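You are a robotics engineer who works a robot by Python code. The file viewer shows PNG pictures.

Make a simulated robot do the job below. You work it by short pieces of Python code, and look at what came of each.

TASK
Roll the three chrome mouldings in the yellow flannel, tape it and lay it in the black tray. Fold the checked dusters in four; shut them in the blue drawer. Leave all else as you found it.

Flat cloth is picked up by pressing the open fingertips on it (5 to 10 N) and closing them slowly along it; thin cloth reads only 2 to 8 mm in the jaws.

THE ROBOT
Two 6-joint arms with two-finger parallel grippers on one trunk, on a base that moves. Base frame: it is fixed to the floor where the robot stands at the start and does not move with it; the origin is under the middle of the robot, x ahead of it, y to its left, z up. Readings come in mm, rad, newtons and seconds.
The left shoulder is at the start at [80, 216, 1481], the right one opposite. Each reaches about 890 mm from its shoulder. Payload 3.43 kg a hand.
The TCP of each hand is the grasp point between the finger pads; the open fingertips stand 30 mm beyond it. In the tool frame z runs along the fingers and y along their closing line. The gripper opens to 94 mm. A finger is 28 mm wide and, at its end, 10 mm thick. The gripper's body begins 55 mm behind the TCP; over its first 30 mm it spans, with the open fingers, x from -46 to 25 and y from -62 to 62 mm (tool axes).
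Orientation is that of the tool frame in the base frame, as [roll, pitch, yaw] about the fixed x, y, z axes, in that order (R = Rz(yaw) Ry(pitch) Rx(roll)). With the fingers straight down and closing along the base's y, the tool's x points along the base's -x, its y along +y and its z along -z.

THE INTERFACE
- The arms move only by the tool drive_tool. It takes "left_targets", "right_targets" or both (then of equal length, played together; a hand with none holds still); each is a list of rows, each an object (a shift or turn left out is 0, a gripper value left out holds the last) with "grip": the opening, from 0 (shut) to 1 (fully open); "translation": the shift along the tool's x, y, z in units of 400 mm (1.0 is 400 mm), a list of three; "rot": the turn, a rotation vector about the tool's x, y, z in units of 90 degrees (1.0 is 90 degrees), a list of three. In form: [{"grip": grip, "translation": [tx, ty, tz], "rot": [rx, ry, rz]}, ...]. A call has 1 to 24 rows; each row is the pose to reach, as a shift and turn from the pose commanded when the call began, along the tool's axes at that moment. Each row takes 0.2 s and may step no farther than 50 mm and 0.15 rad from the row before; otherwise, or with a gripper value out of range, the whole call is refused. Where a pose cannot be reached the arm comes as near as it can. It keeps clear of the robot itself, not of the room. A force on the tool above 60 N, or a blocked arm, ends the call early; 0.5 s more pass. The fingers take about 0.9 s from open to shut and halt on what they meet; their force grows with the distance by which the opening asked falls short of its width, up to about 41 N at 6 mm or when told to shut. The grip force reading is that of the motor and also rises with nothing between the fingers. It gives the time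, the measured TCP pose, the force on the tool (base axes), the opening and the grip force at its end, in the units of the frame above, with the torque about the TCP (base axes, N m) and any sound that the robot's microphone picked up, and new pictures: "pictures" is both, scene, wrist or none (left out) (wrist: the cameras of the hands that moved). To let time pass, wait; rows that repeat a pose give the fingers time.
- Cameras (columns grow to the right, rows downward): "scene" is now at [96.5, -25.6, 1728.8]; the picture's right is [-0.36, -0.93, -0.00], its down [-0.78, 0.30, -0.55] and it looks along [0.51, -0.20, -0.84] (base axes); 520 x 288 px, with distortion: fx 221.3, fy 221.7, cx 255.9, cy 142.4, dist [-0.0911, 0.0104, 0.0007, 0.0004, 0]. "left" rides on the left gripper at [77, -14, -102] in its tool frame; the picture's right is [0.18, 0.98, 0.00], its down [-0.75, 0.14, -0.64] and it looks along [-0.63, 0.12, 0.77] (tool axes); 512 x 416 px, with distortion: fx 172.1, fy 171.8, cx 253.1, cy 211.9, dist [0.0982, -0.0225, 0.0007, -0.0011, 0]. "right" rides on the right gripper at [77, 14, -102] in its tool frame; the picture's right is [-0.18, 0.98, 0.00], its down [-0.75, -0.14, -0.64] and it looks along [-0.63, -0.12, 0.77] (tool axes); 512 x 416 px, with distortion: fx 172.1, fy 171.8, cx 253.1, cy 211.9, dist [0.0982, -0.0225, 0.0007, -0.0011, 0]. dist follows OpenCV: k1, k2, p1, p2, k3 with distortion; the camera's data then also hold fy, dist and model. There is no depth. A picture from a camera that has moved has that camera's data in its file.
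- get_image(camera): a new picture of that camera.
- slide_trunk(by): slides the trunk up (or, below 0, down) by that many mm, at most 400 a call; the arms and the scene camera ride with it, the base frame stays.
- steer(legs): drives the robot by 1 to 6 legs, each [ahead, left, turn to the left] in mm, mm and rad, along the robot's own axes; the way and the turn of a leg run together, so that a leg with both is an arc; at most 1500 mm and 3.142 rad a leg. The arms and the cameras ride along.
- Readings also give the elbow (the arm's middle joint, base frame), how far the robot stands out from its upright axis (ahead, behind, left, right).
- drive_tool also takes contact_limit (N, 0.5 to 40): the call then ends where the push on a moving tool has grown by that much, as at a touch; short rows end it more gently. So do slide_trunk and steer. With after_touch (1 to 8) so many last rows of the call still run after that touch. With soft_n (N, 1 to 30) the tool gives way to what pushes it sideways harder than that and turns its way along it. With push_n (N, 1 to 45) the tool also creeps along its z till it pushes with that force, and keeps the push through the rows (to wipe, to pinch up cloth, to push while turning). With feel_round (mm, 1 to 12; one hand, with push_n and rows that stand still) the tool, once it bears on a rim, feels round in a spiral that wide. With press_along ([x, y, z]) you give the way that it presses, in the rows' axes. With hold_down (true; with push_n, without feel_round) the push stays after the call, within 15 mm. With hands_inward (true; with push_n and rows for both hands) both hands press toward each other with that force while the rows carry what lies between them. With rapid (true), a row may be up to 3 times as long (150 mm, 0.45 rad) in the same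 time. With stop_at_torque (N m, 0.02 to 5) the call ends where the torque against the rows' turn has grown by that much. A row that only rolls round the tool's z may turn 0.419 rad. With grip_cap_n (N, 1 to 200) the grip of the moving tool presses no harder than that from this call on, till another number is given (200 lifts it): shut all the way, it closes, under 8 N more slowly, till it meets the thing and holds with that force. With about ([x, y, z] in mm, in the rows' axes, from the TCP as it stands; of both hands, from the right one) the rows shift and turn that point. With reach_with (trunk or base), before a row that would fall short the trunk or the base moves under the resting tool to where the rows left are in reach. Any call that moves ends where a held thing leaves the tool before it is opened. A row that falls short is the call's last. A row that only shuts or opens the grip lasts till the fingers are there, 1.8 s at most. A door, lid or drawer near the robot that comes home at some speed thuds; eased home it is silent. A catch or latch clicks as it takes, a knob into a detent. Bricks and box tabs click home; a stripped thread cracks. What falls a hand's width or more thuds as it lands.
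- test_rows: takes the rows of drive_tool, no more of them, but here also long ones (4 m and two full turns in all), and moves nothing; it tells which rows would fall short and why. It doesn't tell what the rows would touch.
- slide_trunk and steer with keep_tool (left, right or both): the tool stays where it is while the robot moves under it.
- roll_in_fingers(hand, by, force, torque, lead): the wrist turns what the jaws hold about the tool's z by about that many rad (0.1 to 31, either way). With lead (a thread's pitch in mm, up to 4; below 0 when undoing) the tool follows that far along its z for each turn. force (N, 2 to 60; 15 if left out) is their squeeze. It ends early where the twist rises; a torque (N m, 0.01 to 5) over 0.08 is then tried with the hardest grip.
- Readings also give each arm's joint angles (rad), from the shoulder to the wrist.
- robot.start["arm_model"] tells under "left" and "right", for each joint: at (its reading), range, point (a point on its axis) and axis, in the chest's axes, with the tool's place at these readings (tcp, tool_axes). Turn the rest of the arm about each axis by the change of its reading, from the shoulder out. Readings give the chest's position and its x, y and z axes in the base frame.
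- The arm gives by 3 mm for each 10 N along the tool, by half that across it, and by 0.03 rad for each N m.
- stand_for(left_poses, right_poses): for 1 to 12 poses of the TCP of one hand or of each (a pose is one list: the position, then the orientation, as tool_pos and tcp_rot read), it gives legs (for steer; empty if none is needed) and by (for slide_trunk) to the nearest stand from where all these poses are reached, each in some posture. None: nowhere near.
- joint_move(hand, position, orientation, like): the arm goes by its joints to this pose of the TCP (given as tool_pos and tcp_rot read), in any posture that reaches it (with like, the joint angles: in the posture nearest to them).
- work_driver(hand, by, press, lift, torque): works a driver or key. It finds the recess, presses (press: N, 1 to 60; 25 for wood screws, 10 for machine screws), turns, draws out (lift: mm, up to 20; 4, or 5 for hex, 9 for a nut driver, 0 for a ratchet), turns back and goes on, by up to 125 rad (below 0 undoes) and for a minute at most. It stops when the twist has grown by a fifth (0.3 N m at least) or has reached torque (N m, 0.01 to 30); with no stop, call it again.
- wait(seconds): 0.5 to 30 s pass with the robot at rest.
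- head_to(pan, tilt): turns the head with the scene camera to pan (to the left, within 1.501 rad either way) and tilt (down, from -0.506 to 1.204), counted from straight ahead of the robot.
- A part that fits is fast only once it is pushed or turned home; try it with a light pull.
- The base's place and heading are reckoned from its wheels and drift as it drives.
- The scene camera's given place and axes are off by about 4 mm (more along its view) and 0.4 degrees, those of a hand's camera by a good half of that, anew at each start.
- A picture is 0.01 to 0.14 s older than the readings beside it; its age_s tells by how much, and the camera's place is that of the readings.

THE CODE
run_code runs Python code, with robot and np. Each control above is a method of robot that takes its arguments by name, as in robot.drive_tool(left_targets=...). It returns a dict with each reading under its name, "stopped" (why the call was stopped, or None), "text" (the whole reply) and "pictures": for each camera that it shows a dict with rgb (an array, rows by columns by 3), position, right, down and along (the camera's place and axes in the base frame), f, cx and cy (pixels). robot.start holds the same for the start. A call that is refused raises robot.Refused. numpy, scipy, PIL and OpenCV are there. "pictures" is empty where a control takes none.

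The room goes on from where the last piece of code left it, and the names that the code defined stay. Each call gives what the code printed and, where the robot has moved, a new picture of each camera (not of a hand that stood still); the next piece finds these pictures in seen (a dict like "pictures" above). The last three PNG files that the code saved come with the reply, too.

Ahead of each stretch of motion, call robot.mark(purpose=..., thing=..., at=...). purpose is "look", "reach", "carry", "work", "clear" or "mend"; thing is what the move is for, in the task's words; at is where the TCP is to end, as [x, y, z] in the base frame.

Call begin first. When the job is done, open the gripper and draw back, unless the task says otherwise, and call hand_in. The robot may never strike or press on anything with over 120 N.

Request:
begin()

```text
The code runs in /workdir/runs/start0.
time: 0.0
left_tool_pos: [509.1, -28.3, 1065.9]
left_tcp_rot: [3.142, -0.002, 3.141]
left_contact_force: [0.0, 0.0, 0.0]
left_wrist_torque: [0.0, 0.0, 0.0]
left_opening: 94.1
left_grasp_force: 0.0
left_joint angles: [-0.517, 0.449, 0.0, 1.562, 0.0, -2.011, 0.517]
left_elbow: [245.0, 122.0, 1170.0]
right_tool_pos: [265.8, -695.1, 999.4]
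right_tcp_rot: [-3.142, 0.0, 3.142]
right_contact_force: [0.0, 0.0, 0.0]
right_wrist_torque: [0.0, 0.0, 0.0]
right_opening: 94.1
right_grasp_force: 0.1
right_joint angles: [1.201, 0.466, 0.0, 1.319, 0.0, -1.784, -1.201]
right_elbow: [151.0, -398.0, 1173.0]
trunk travel left (down, up): [-812.0, 28.0]
robot x, y, heading: [-1.6, -2.3, -0.002]
stands out: [560.0, 330.0, 310.0, 760.0]
chest position: [0.3, -0.2, 1480.5]
chest axes: [[1.0, 0.0, -0.0002], [0.0, 1.0, 0.0002], [0.0002, -0.0002, 1.0]]
head pan, tilt: [-0.367, 0.993]
at 0 s; pictures: scene, right, left
```

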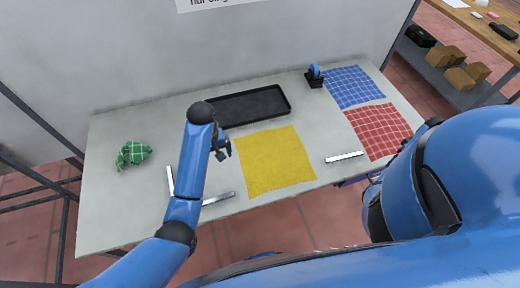

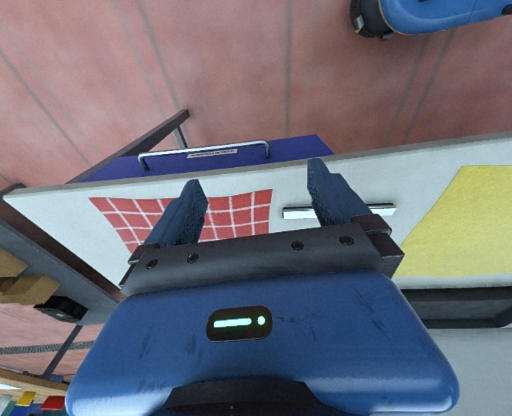

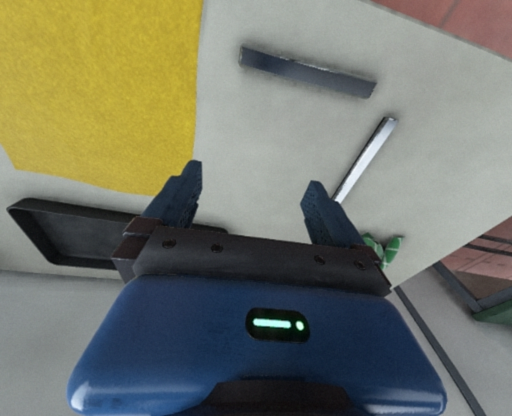

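```python
import cv2, json
from PIL import Image
print(robot.start.keys())
for k,v in robot.start.items():
    if k not in('pictures','text'): print(k, v)
for c,p in robot.start['pictures'].items():
    print(c, {k:v for k,v in p.items() if k!='rgb'})
def up(img,name,s=3,box=None):
    if box: img=img[box[1]:box[3],box[0]:box[2]]
    Image.fromarray(img).resize((int(img.shape[1]*s),int(img.shape[0]*s)),Image.LANCZOS).save(name)
P=robot.start['pictures']
up(P['scene']['rgb'],'s.png',3)
up(P['right']['rgb'],'r.png',3)
up(P['left']['rgb'],'l.png',3)
```

```text
dict_keys(['stopped', 'text', 'time', 'left_tool_pos', 'left_tcp_rot', 'left_contact_force', 'left_wrist_torque', 'left_opening', 'left_grasp_force', 'left_joint angles', 'left_elbow', 'right_tool_pos', 'right_tcp_rot', 'right_contact_force', 'right_wrist_torque', 'right_opening', 'right_grasp_force', 'right_joint angles', 'right_elbow', 'trunk travel left (down, up)', 'robot x, y, heading', 'stands out', 'chest position', 'chest axes', 'head pan, tilt', 'pictures', 'arm_model'])
stopped None
time 0.0
left_tool_pos [509.1, -28.3, 1065.9]
left_tcp_rot [3.142, -0.002, 3.141]
left_contact_force [0.0, 0.0, 0.0]
left_wrist_torque [0.0, 0.0, 0.0]
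left_opening 94.1
left_grasp_force 0.0
left_joint angles [-0.517, 0.449, 0.0, 1.562, 0.0, -2.011, 0.517]
left_elbow [245.0, 122.0, 1170.0]
right_tool_pos [265.8, -695.1, 999.4]
right_tcp_rot [-3.142, 0.0, 3.142]
right_contact_force [0.0, 0.0, 0.0]
right_wrist_torque [0.0, 0.0, 0.0]
right_opening 94.1
right_grasp_force 0.1
right_joint angles [1.201, 0.466, 0.0, 1.319, 0.0, -1.784, -1.201]
right_elbow [151.0, -398.0, 1173.0]
trunk travel left (down, up) [-812.0, 28.0]
robot x, y, heading [-1.6, -2.3, -0.002]
stands out [560.0, 330.0, 310.0, 760.0]
chest position [0.3, -0.2, 1480.5]
chest axes [[1.0, 0.0, -0.0002], [0.0, 1.0, 0.0002], [0.0002, -0.0002, 1.0]]
head pan, tilt [-0.367, 0.993]
arm_model {'left': {'at': [-0.51679, 0.44768, 0.0, 1.56137, 0.0, -2.00992, 0.51644], 'range': [[-1.8675, 1.8675], [-1.15192, 2.16421], [0.0, 0.0], [0.03491, 2.56563], [-2.86234, 2.86234], [-2.00713, 2.00713], [-3.00197, 3.00197]], 'point': [[79.7, 215.9, 102.1], [79.7, 215.9, 0.2], [120.7, 192.6, -97.8], [245.2, 121.8, -310.5], [338.9, 68.6, -300.8], [508.8, -28.0, -209.1], [508.8, -28.0, -279.1]], 'axis': [[-0.0002, 0.0002, 1.0], [-0.4941, -0.8694, 0.0], [0.0, 0.0, 0.0], [-0.4941, -0.8694, 0.0], [-0.7871, 0.4473, -0.4246], [-0.4941, -0.8694, 0.0001], [0.0006, -0.0002, 1.0]], 'slides': [False, False, False, False, False, False, False], 'tcp': [508.7, -28.0, -414.1], 'tool_axes': [[-1.0, 0.0004, 0.0006], [0.0004, 1.0, 0.0002], [-0.0006, 0.0002, -1.0]]}, 'right': {'at': [1.20114, 0.4653, 0.0, 1.31982, -0.00052, -1.78442, -1.20044], 'range': [[-1.8675, 1.8675], [-1.15192, 2.16421], [0.0, 0.0], [0.03491, 2.56563], [-2.86234, 2.86234], [-2.00713, 2.00713], [-3.00197, 3.00197]], 'point': [[79.7, -215.4, 102.1], [79.7, -215.4, 0.3], [97.4, -260.9, -96.9], [150.5, -397.9, -307.0], [189.2, -497.9,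 -321.5], [265.4, -694.6, -275.5], [265.4, -694.7, -345.5]], 'axis': [[0.0002, -0.0002, -1.0], [-0.9325, -0.3612, -0.0001], [0.0, 0.0, 0.0], [-0.9325, -0.3612, -0.0001], [0.3529, -0.9111, 0.2129], [-0.9325, -0.3611, 0.0004], [0.0, -0.001, -1.0]], 'slides': [False, False, False, False, False, False, False], 'tcp': [265.4, -694.8, -480.5], 'tool_axes': [[-1.0, 0.0008, 0.0], [0.0008, 1.0, -0.001], [0.0, -0.001, -1.0]]}}
scene {'position': array([  96.5,  -25.6, 1728.8]), 'right': array([-3.582e-01, -9.336e-01, -1.000e-04]), 'down': array([-0.7819,  0.3001, -0.5464]), 'along': array([ 0.5102, -0.1957, -0.8375]), 'f': 221.3, 'cx': 255.9, 'cy': 142.4, 'fy': 221.7, 'dist': array([-0.0911,  0.0104,  0.0007,  0.0004,  0.    ]), 'model': 'radial', 'age_s': 0.036}
right {'position': array([ 188.8, -679.7, 1101.2]), 'right': array([ 1.853e-01,  9.827e-01, -1.000e-04]), 'down': array([ 0.7534, -0.1421,  0.642 ]), 'along': array([ 0.6309, -0.119 , -0.7667]), 'f': 172.1, 'cx': 253.1, 'cy': 211.9, 'fy': 171.8, 'dist': array([ 0.0982, -0.0225,  0.0007, -0.0011,  0.    ]), 'model': 'radial', 'age_s': 0.023}
left {'position': array([ 433.5,  -43.7, 1168.2]), 'right': array([-0.1832,  0.9831,  0.0012]), 'down': array([0.7542, 0.1398, 0.6415]), 'along': array([ 0.6305,  0.1184, -0.7671]), 'f': 172.1, 'cx': 253.1, 'cy': 211.9, 'fy': 171.8, 'dist': array([ 0.0982, -0.0225,  0.0007, -0.0011,  0.    ]), 'model': 'radial', 'age_s': 0.036}
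at 0 s; pictures: s.png, r.png, l.png
```

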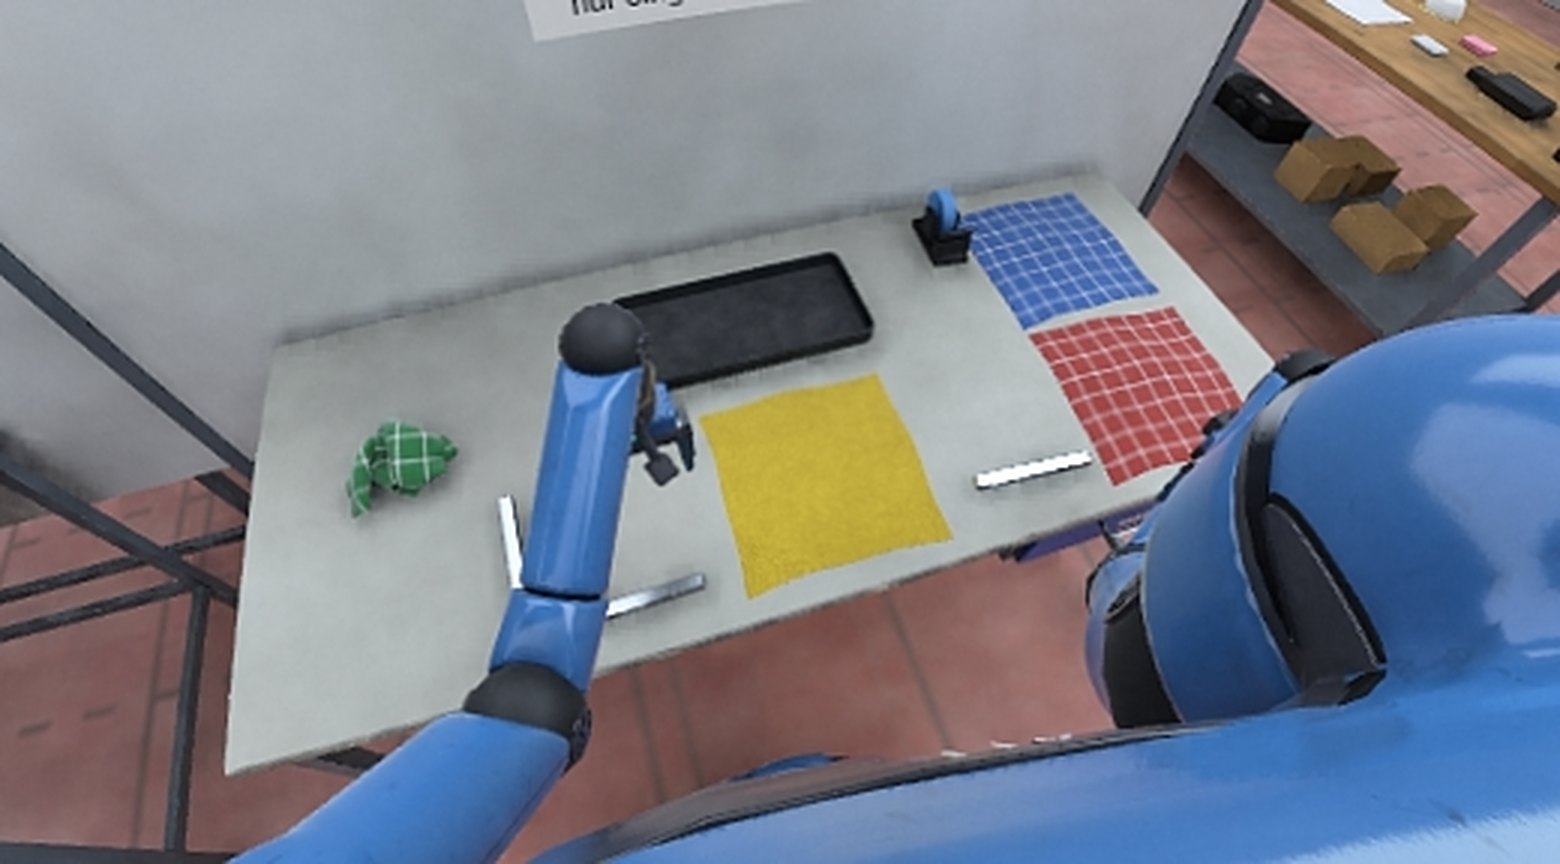

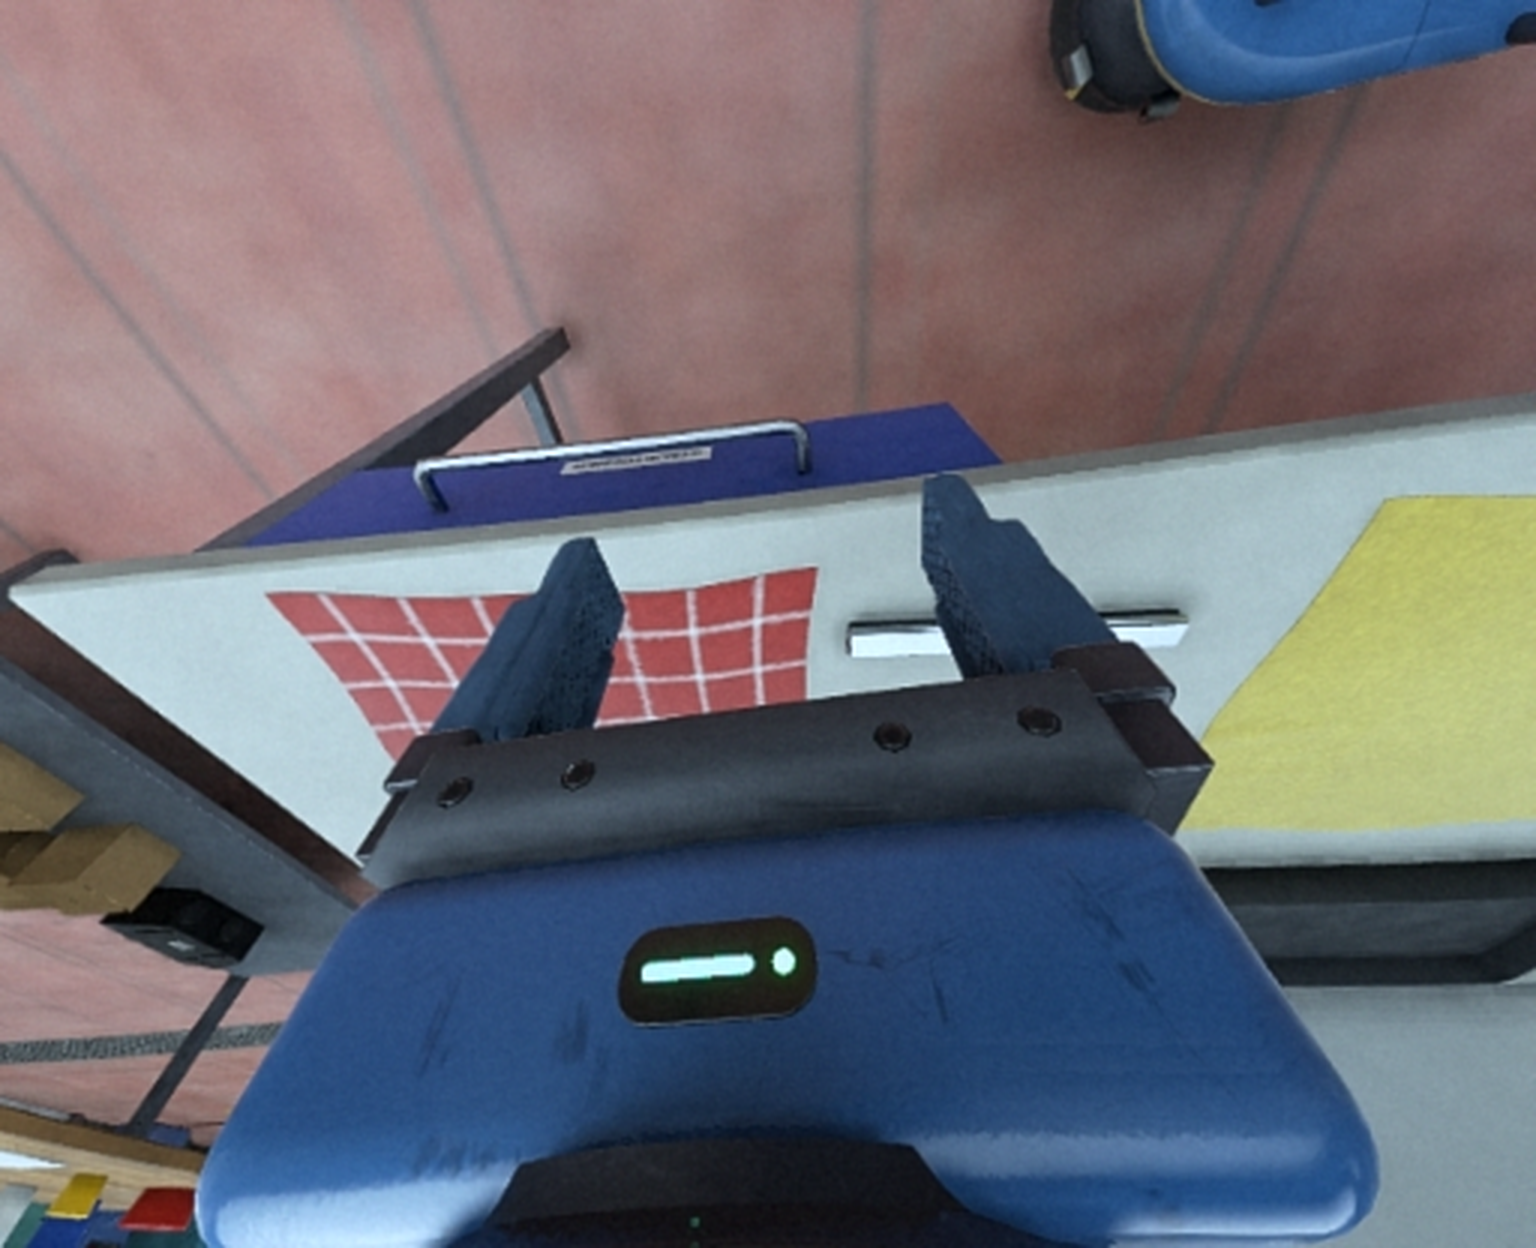

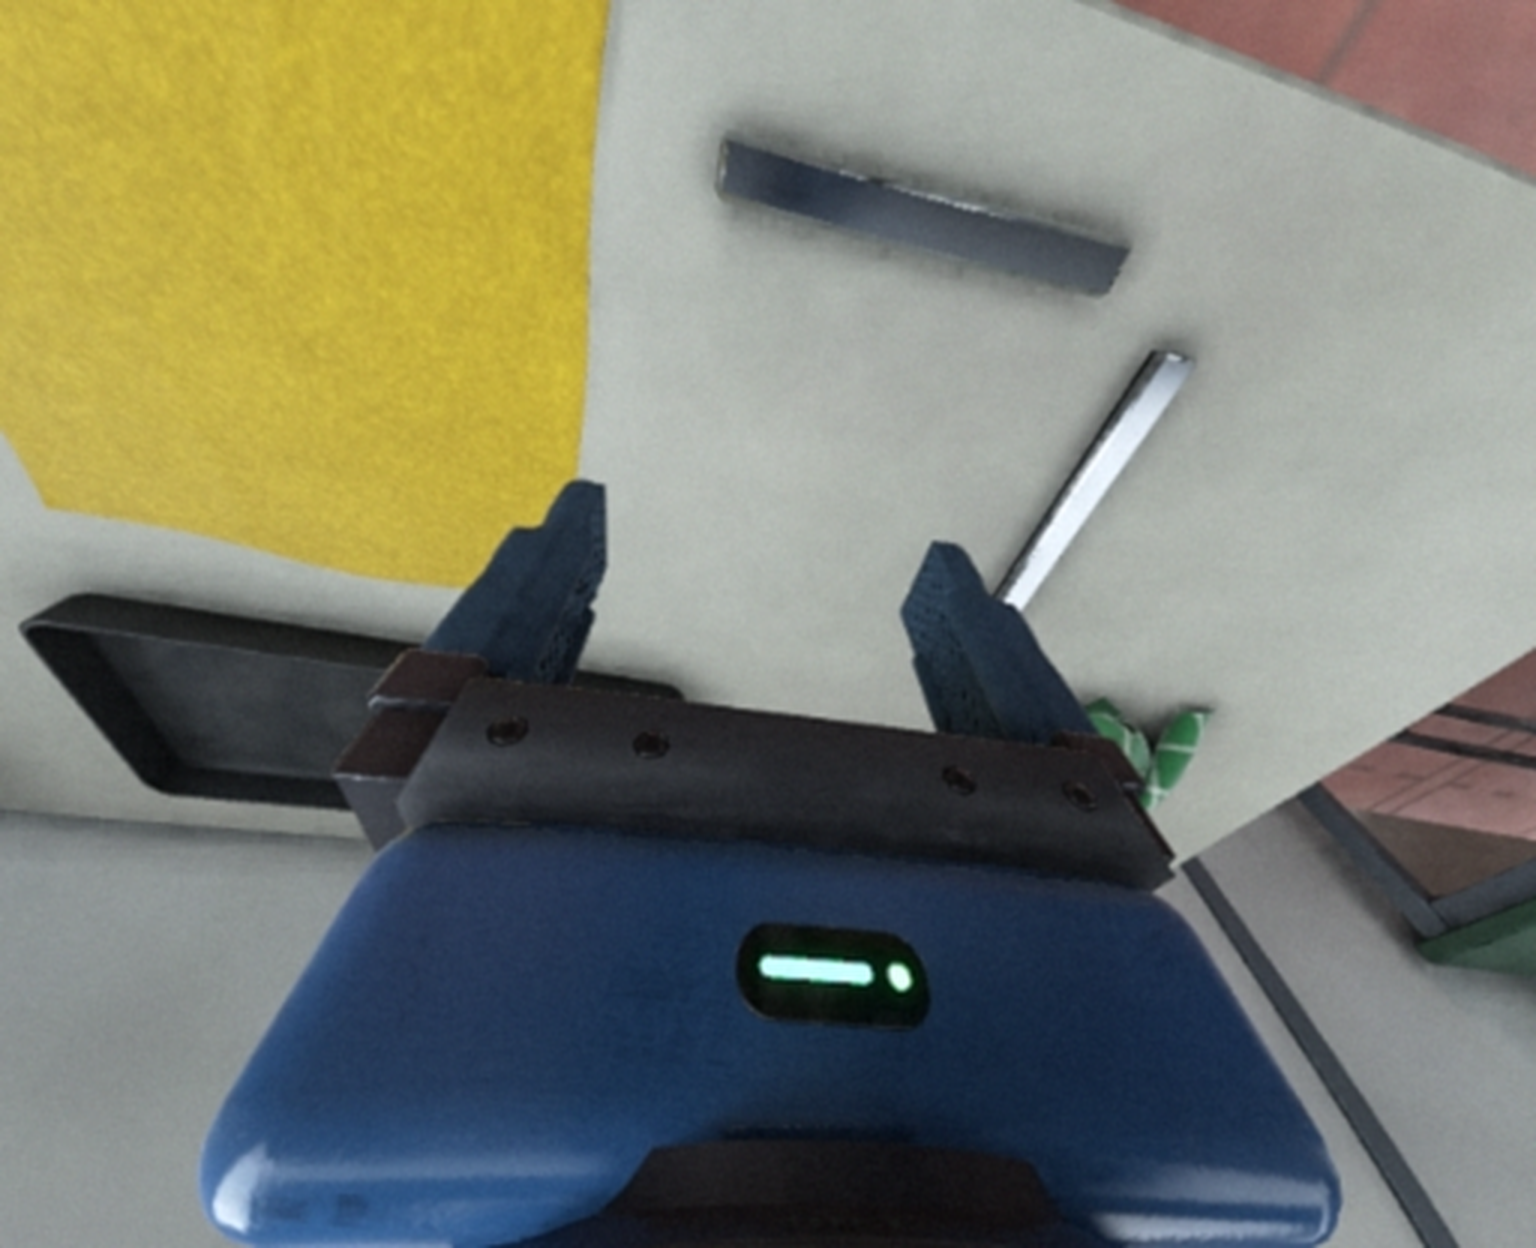

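```python
from scipy.spatial.transform import Rotation as Rot
def Kof(p): return np.array([[p['f'],0,p['cx']],[0,p.get('fy',p['f']),p['cy']],[0,0,1.]])
def Rof(p): return np.array([p['right'],p['down'],p['along']],float)
def ray(p,u,v):
    x=cv2.undistortPointsIter(np.array([[[u,v]]],float),Kof(p),np.array(p['dist'],float),None,None,(3,100,1e-9))[0,0]
    d=Rof(p).T@np.array([x[0],x[1],1]); return np.array(p['position'],float),d/np.linalg.norm(d)
def onz(p,u,v,z):
    o,d=ray(p,u,v); return o+d*(z-o[2])/d[2]
def proj(p,X):
    X=np.atleast_2d(np.array(X,float)); c=(X-np.array(p['position']))@Rof(p).T
    x=c[:,0]/c[:,2]; y=c[:,1]/c[:,2]; k1,k2,p1,p2,k3=p['dist']; r=x*x+y*y
    s=1+k1*r+k2*r*r+k3*r**3
    xd=x*s+2*p1*x*y+p2*(r+2*x*x); yd=y*s+p1*(r+2*y*y)+2*p2*x*y
    uv=np.stack([p['f']*xd+p['cx'],p['fy']*yd+p['cy']],1)
    uv[(c[:,2]<=0)|(r>3.6)]=-1e4
    return uv
def tri(*obs):
    A=np.zeros((3,3));b=np.zeros(3);L=[]
    for p,u,v in obs:
        o,d=ray(p,u,v);M=np.eye(3)-np.outer(d,d);A+=M;b+=M@o;L.append((o,M))
    X=np.linalg.solve(A,b); return X.round(1),[round(float(np.linalg.norm(M@(X-o))),1) for o,M in L]
P0=P
S,Rr,L=P['scene'],P['right'],P['left']
f=lambda a:(a+0.5)/3-0.5
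def t3(*o): return tri(*[(p,f(u),f(v)) for p,u,v in o])
print('flannel near right',t3((S,952,540),(Rr,1385,498)))
print('flannel far right',t3((S,878,375),(L,47,505)))
print('red near left',t3((S,1114,486),(Rr,818,567)))
print('mould end',t3((S,704,580),(L,722,168)))
print('mould R',t3((S,977,482),(Rr,1187,630)),t3((S,1091,457),(Rr,848,640)))
print('tray',t3((S,872,335),(L,24,625)))
robot.mark(purpose='look',thing='sign on the wall',at=[509,-28,1066])
r=robot.head_to(pan=-0.367,tilt=0.35)
up(r['pictures']['scene']['rgb'],'s.png',3)
```

```text
flannel near right (array([ 360.8, -408.2,  852.2]), [2.4, 2.4])
flannel far right (array([ 668.6, -440.3,  849.2]), [2.2, 2.2])
red near left (array([ 340.6, -676.7,  864.5]), [0.7, 0.7])
mould end (array([432.3, -59.4, 845.4]), [1.4, 1.4])
mould R (array([ 421.3, -481.3,  867.1]), [0.6, 0.6]) (array([ 391.5, -666.3,  871.7]), [1.7, 1.7])
tray (array([ 724.3, -447.1,  892.7]), [6.4, 6.4])
at 1 s; pictures: scene, s.png
```

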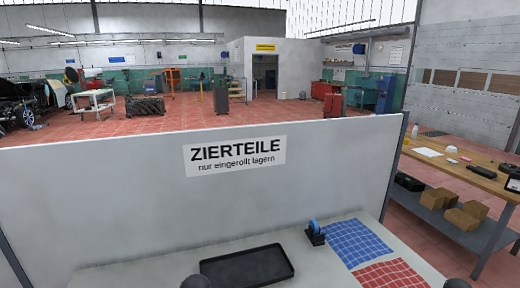

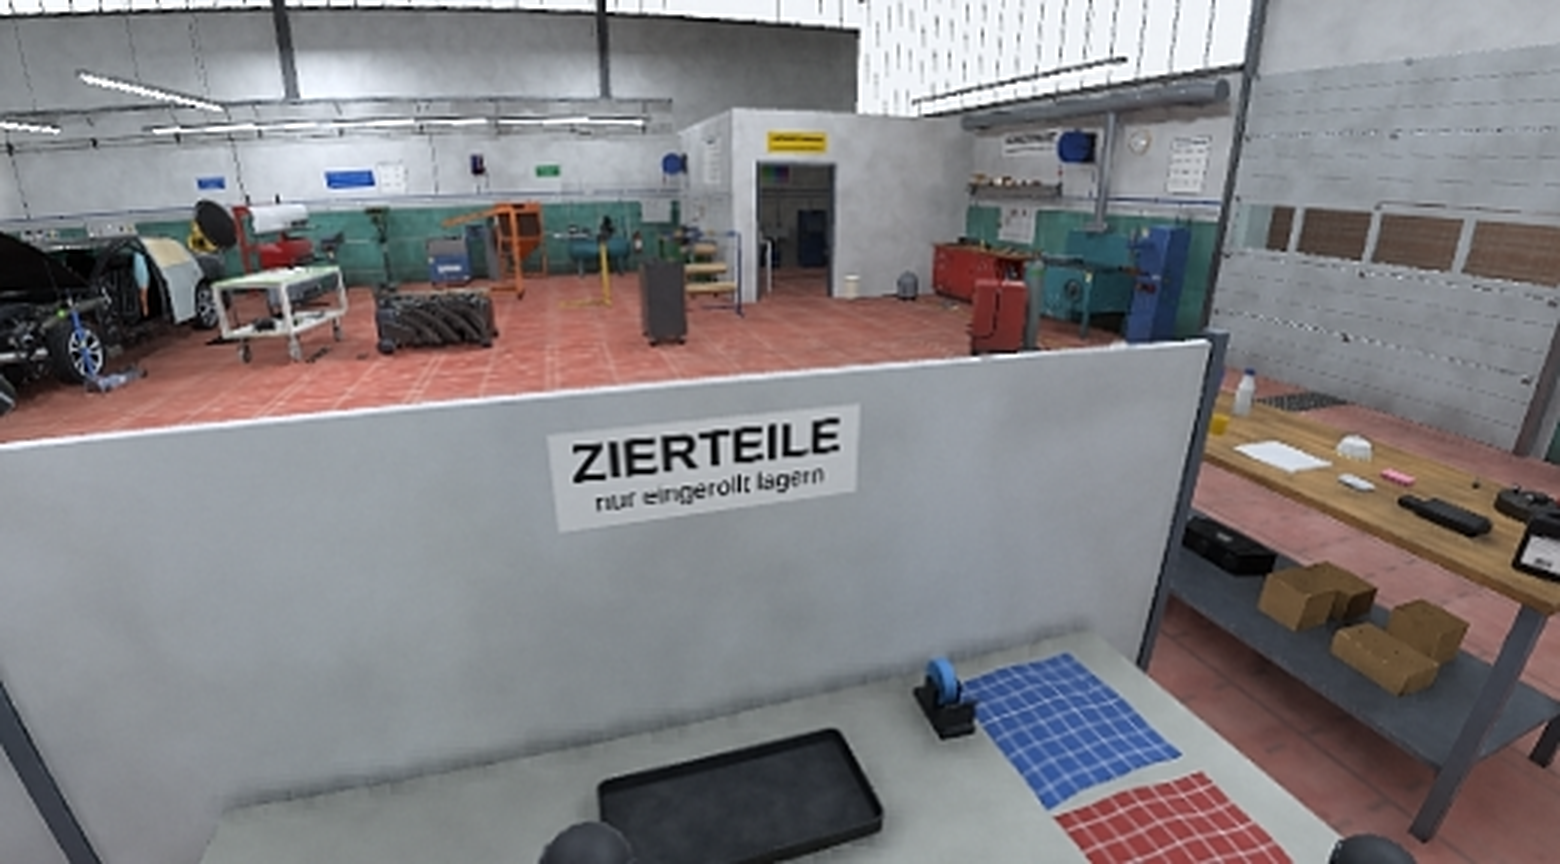

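```python
Ssign=r['pictures']['scene']
robot.mark(purpose='look',thing='bench',at=[509,-28,1066])
r=robot.head_to(pan=-0.30,tilt=0.95)
def avg(cam,n=4):
    ps=[robot.get_image(camera=cam)['pictures'][cam] for i in range(n)]
    p=dict(ps[-1]); p['rgb']=np.mean([q['rgb'].astype(float) for q in ps],0).round().astype(np.uint8); return p
def ortho(p,x0,x1,y0,y1,z,name=None,s=1.0,grid=50,pts=None):
    # up = +x, left = +y
    H=int((x1-x0)*s);W=int((y1-y0)*s)
    xs=x1-(np.arange(H)+.5)/s; ys=y1-(np.arange(W)+.5)/s
    X,Y=np.meshgrid(xs,ys,indexing='ij')
    uv=proj(p,np.stack([X.ravel(),Y.ravel(),np.full(X.size,z)],1)).astype(np.float32)
    im=cv2.remap(p['rgb'],uv[:,0].reshape(H,W),uv[:,1].reshape(H,W),cv2.INTER_CUBIC)
    raw=im.copy()
    if grid:
        ov=im.copy()
        for x in range(int(np.ceil(x0/grid))*grid,int(x1)+1,grid):
            v=int((x1-x)*s); cv2.line(ov,(0,v),(W,v),(0,255,255),1)
        for y in range(int(np.ceil(y0/grid))*grid,int(y1)+1,grid):
            u=int((y1-y)*s); cv2.line(ov,(u,0),(u,H),(0,255,255),1)
        im=cv2.addWeighted(ov,.3,im,.7,0)
        for x in range(int(np.ceil(x0/grid))*grid,int(x1)+1,grid):
            cv2.putText(im,str(x),(2,int((x1-x)*s)+4),0,.4,(255,0,255),1)
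        for y in range(int(np.ceil(y0/grid))*grid,int(y1)+1,grid):
            cv2.putText(im,str(y),(int((y1-y)*s)-14,12),0,.4,(255,0,255),1)
    if pts is not None:
        for q in pts: cv2.circle(im,(int((y1-q[1])*s),int((x1-q[0])*s)),4,(255,0,0),1)
    if name: Image.fromarray(im).save(name)
    return raw
S1=avg('scene',6)
ortho(S1,200,1050,-1200,650,852,'o.png',s=1.0,grid=100)
up(S1['rgb'],'s.png',3)
up(S1['rgb'],'t.png',12,(270,55,350,115))
```

```text
at 3 s; pictures: scene, o.png, s.png, t.png
```

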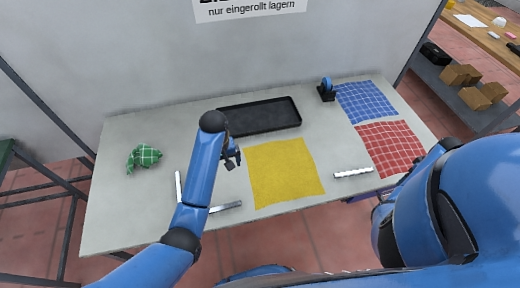

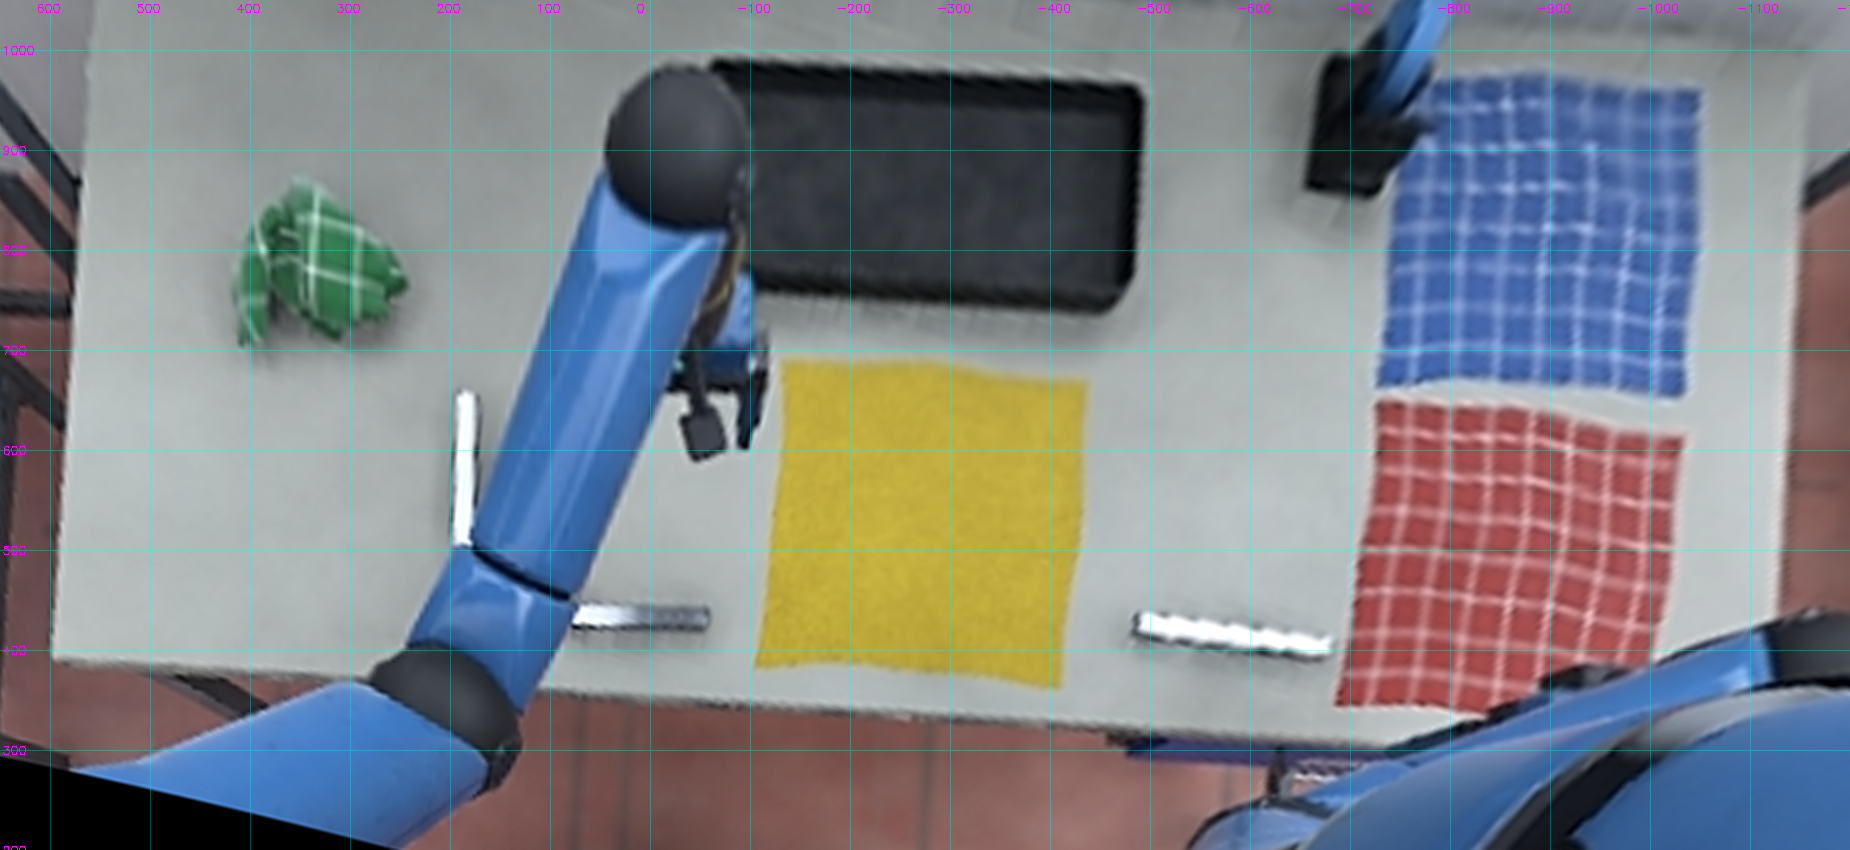

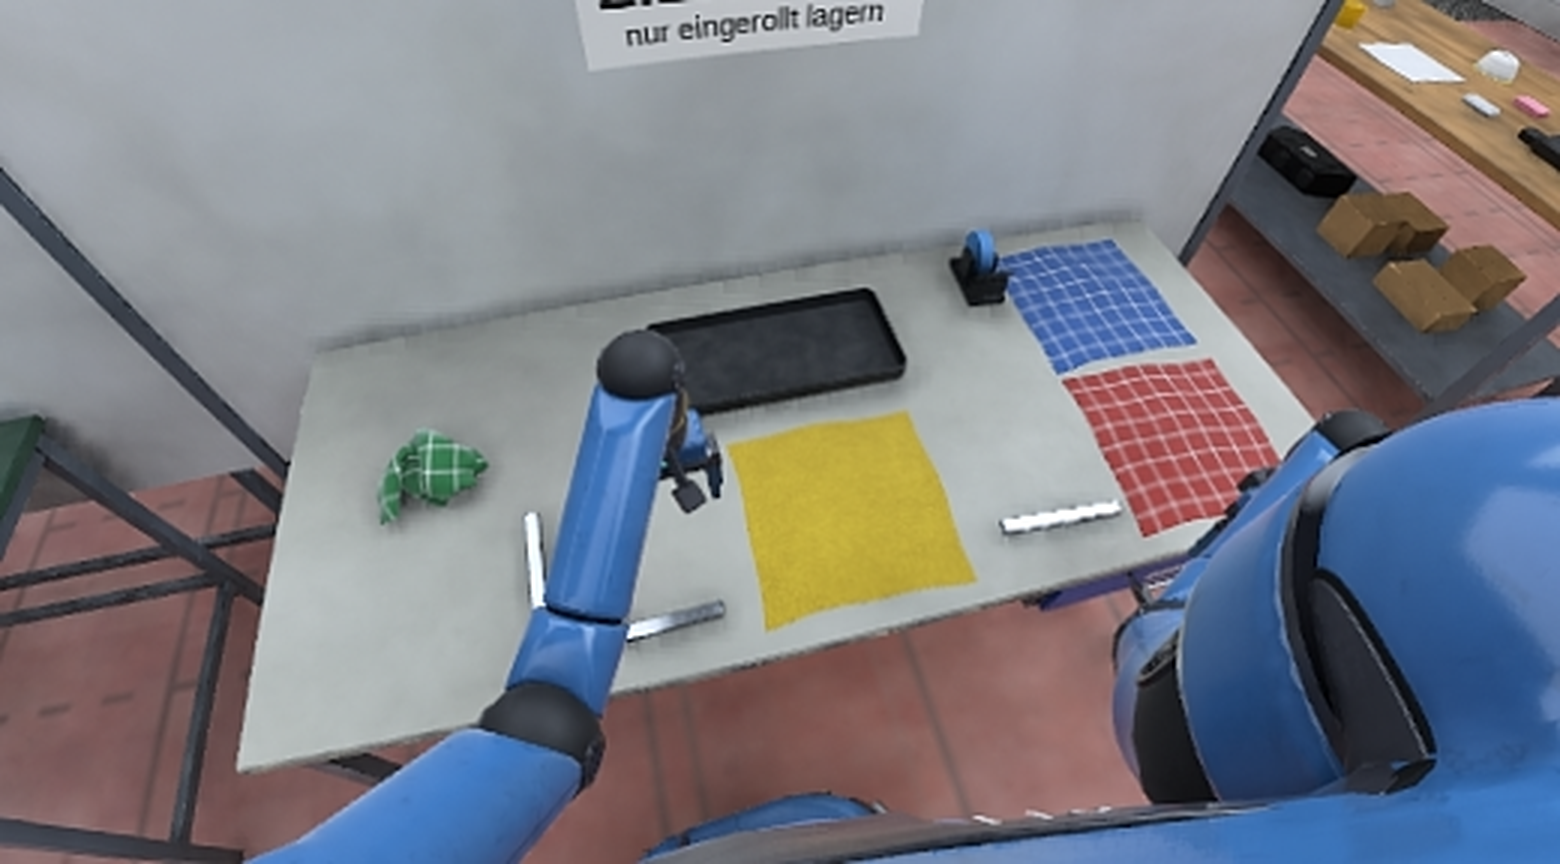

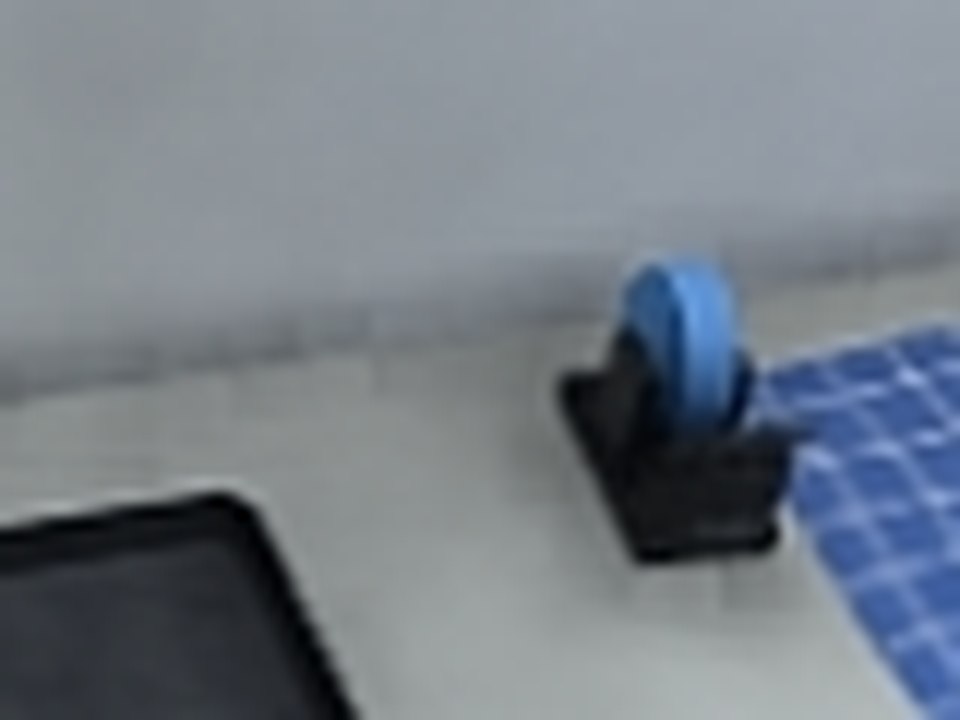

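```python
from scipy.optimize import least_squares
from scipy.spatial.transform import Slerp
AM=robot.start['arm_model']
ST={}
def upd(r):
    for k,v in r.items():
        if k not in('pictures',): ST[k]=v
    return r
upd(robot.start); upd(r)
def pose(h): return np.array(ST[h+'_tool_pos'],float),Rot.from_euler('xyz',ST[h+'_tcp_rot']).as_matrix()
def fk(h,q,full=False):
    m=AM[h];R=np.eye(3);t=np.zeros(3);pts=[]
    for i in range(7):
        p=np.array(m['point'][i]);pts.append(R@p+t)
        if i==2: continue
        a=np.array(m['axis'][i]);a=a/np.linalg.norm(a)
        Ri=Rot.from_rotvec(a*(q[i]-m['at'][i])).as_matrix()
        t=t+R@(p-Ri@p);R=R@Ri
    T=R@np.array(m['tcp'])+t;A=R@np.array(m['tool_axes']).T
    return (T,A,pts) if full else (T,A)
def ik(h,p,R,q0=None,chest=None,head=None):
    c=np.array(ST['chest position'] if chest is None else chest,float)
    C=np.array(ST['chest axes']).T if head is None else Rot.from_euler('z',head).as_matrix()
    p=C.T@(np.array(p)-c);R=C.T@R
    rg=np.array(AM[h]['range']);idx=[0,1,3,4,5,6]
    q0=np.array(ST[h+'_joint angles'] if q0 is None else q0,float)
    def res(x):
        q=np.zeros(7);q[idx]=x;T,A=fk(h,q)
        return np.r_[T-p,200*Rot.from_matrix(R.T@A).as_rotvec()]
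    s=least_squares(res,np.clip(q0[idx],rg[idx,0]+1e-3,rg[idx,1]-1e-3),bounds=(rg[idx,0],rg[idx,1]),max_nfev=60)
    q=np.zeros(7);q[idx]=s.x;return q.round(2),round(float(np.linalg.norm(s.fun)),1)
RD=np.diag([-1.,1,-1])
def ori(yaw=0,lean=(0,0)):
    """fingers down, turned by yaw (deg) about z; lean=(deg, azimuth deg): fingers point that much toward the azimuth"""
    R=Rot.from_euler('z',yaw,degrees=True).as_matrix()@RD
    a=np.radians(lean[1]);ax=np.array([np.sin(a),-np.cos(a),0])
    return Rot.from_rotvec(ax*np.radians(lean[0])).as_matrix()@R
print(ori(0,(30,0))[:,2], ik('left',*pose('left')))
print('base wheel',onz(Rr,f(1110),f(110),60),onz(Rr,f(1300),f(100),250), onz(S,f(790),f(757),300))
L1=avg('left',6);R1=avg('right',6)
up(L1['rgb'],'l.png',7,(225,30,415,215))
up(R1['rgb'],'r.png',9,(260,185,415,235))
ortho(L1,330,720,-150,260,860,'o.png',s=3,grid=50)
```

```text
[ 0.5        0.        -0.8660254] (array([-0.52,  0.45,  0.  ,  1.56,  0.  , -2.01,  0.52]), 0.4)
base wheel [ 217.0131463 -202.1668266   60.       ] [246.67251028 -91.09223849 250.        ] [ 229.1943617  -121.31204784  300.        ]
at 3 s; pictures: l.png, r.png, o.png
```

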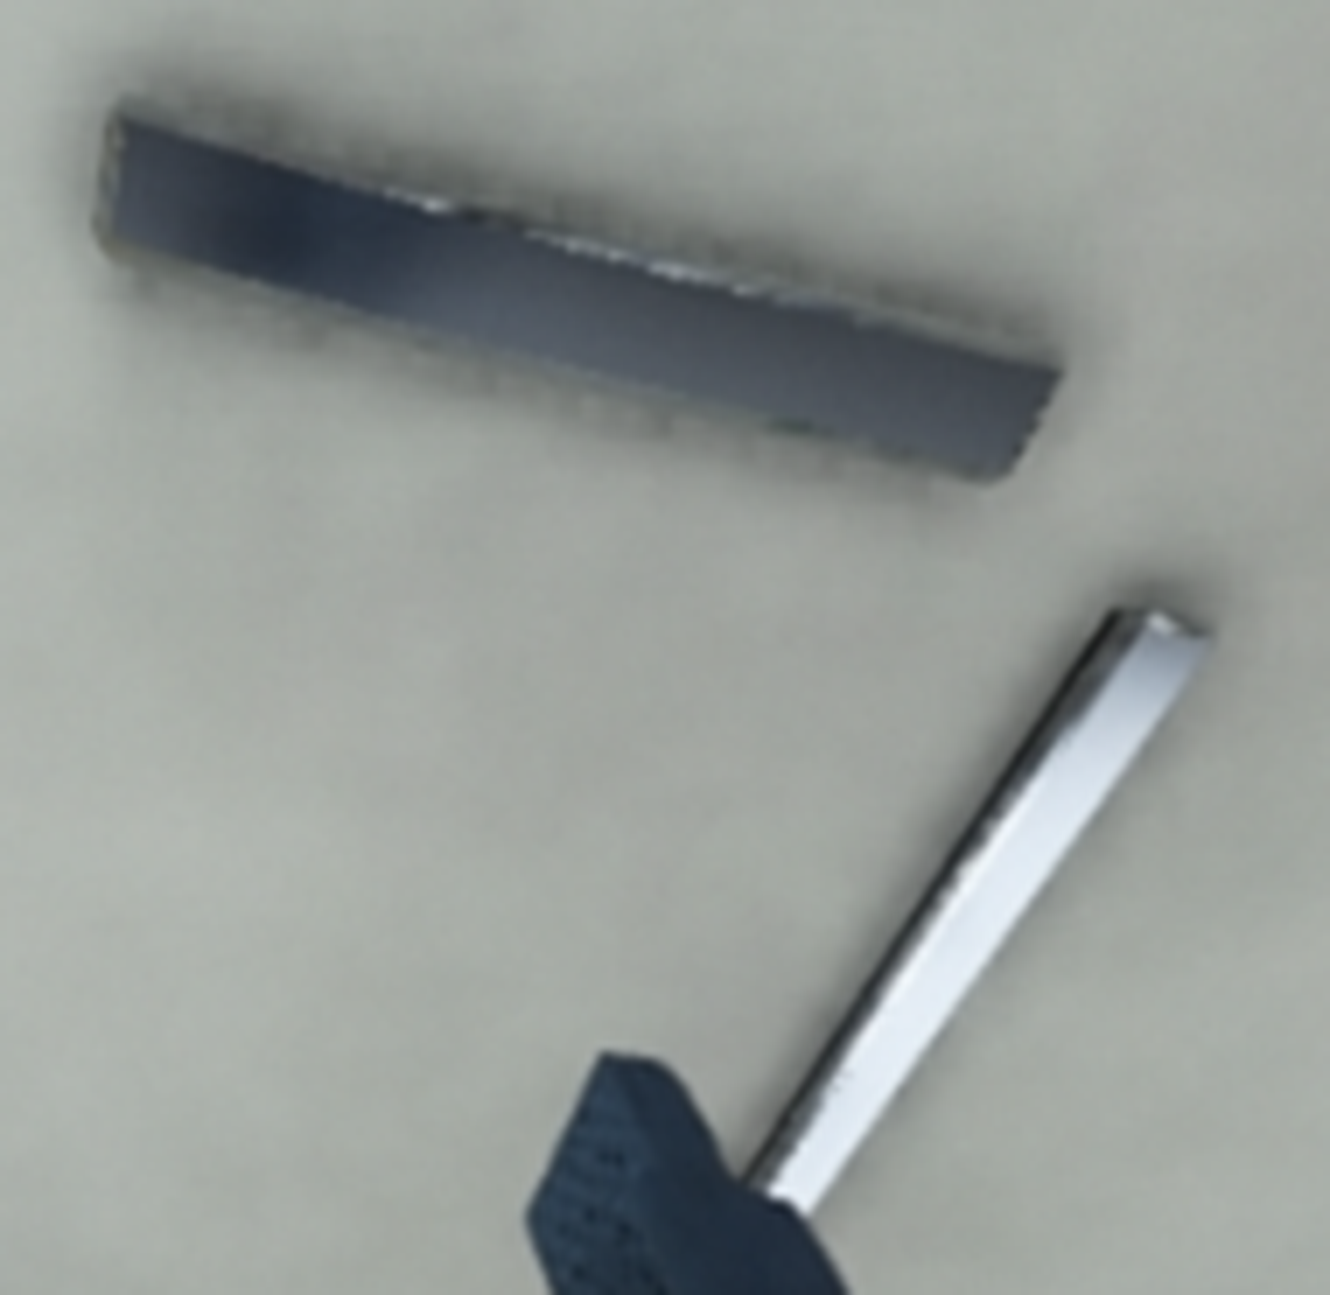

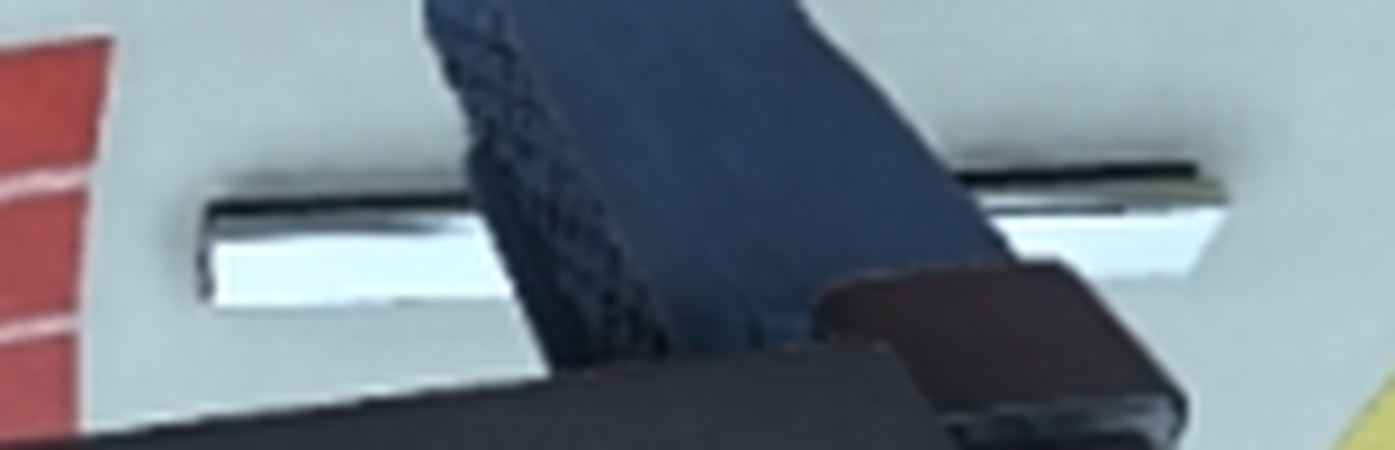

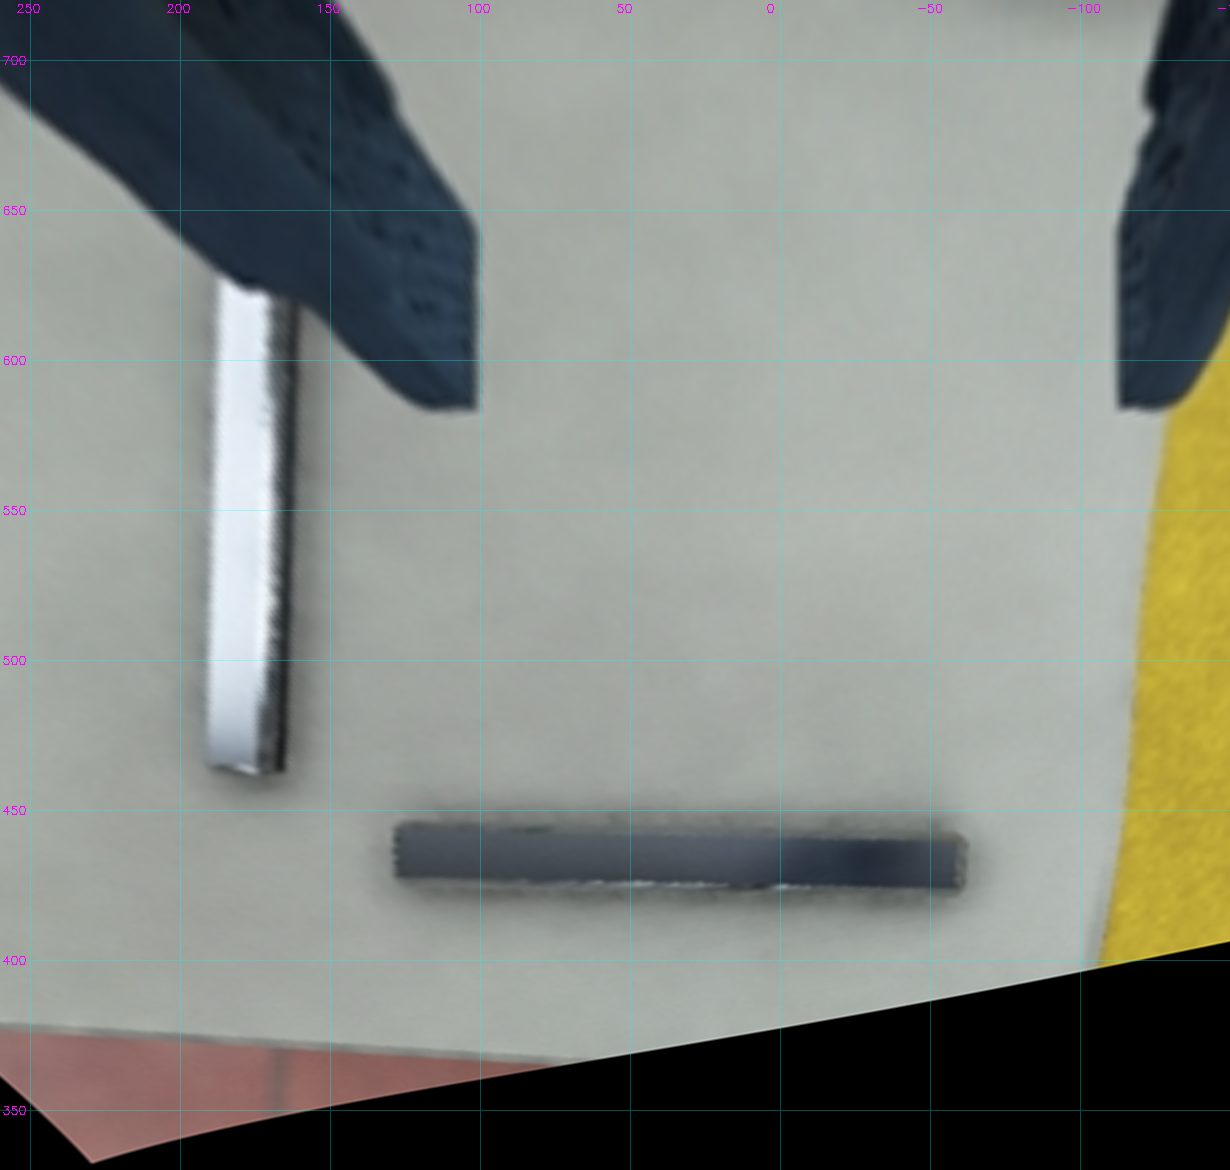

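```python
for cz in (1500,1480,1430,1380,1330):
    for z in (885,950,1020,1100):
        ok=[];q=[0,0.4,0,1.2,0,-1.6,0]
        for rr in range(100,720,20):
            q_,e=ik('left',[80+rr,216,z],RD,q0=q,chest=[0,0,cz],head=0)
            if e<1.5: ok.append(rr);q=q_
        print(cz,z,(min(ok),max(ok)) if ok else None)
```

```text
1500 885 (100, 540)
1500 950 (100, 580)
1500 1020 (100, 620)
1500 1100 (520, 640)
1480 885 (100, 560)
1480 950 (100, 600)
1480 1020 (100, 620)
1480 1100 (540, 660)
1430 885 (100, 580)
1430 950 (100, 620)
1430 1020 (500, 640)
1430 1100 (600, 660)
1380 885 (100, 620)
1380 950 (480, 640)
1380 1020 (560, 660)
1380 1100 (640, 680)
1330 885 (120, 640)
1330 950 (540, 660)
1330 1020 (620, 660)
1330 1100 (660, 680)
at 3 s; pictures: none, as the robot has not moved
```

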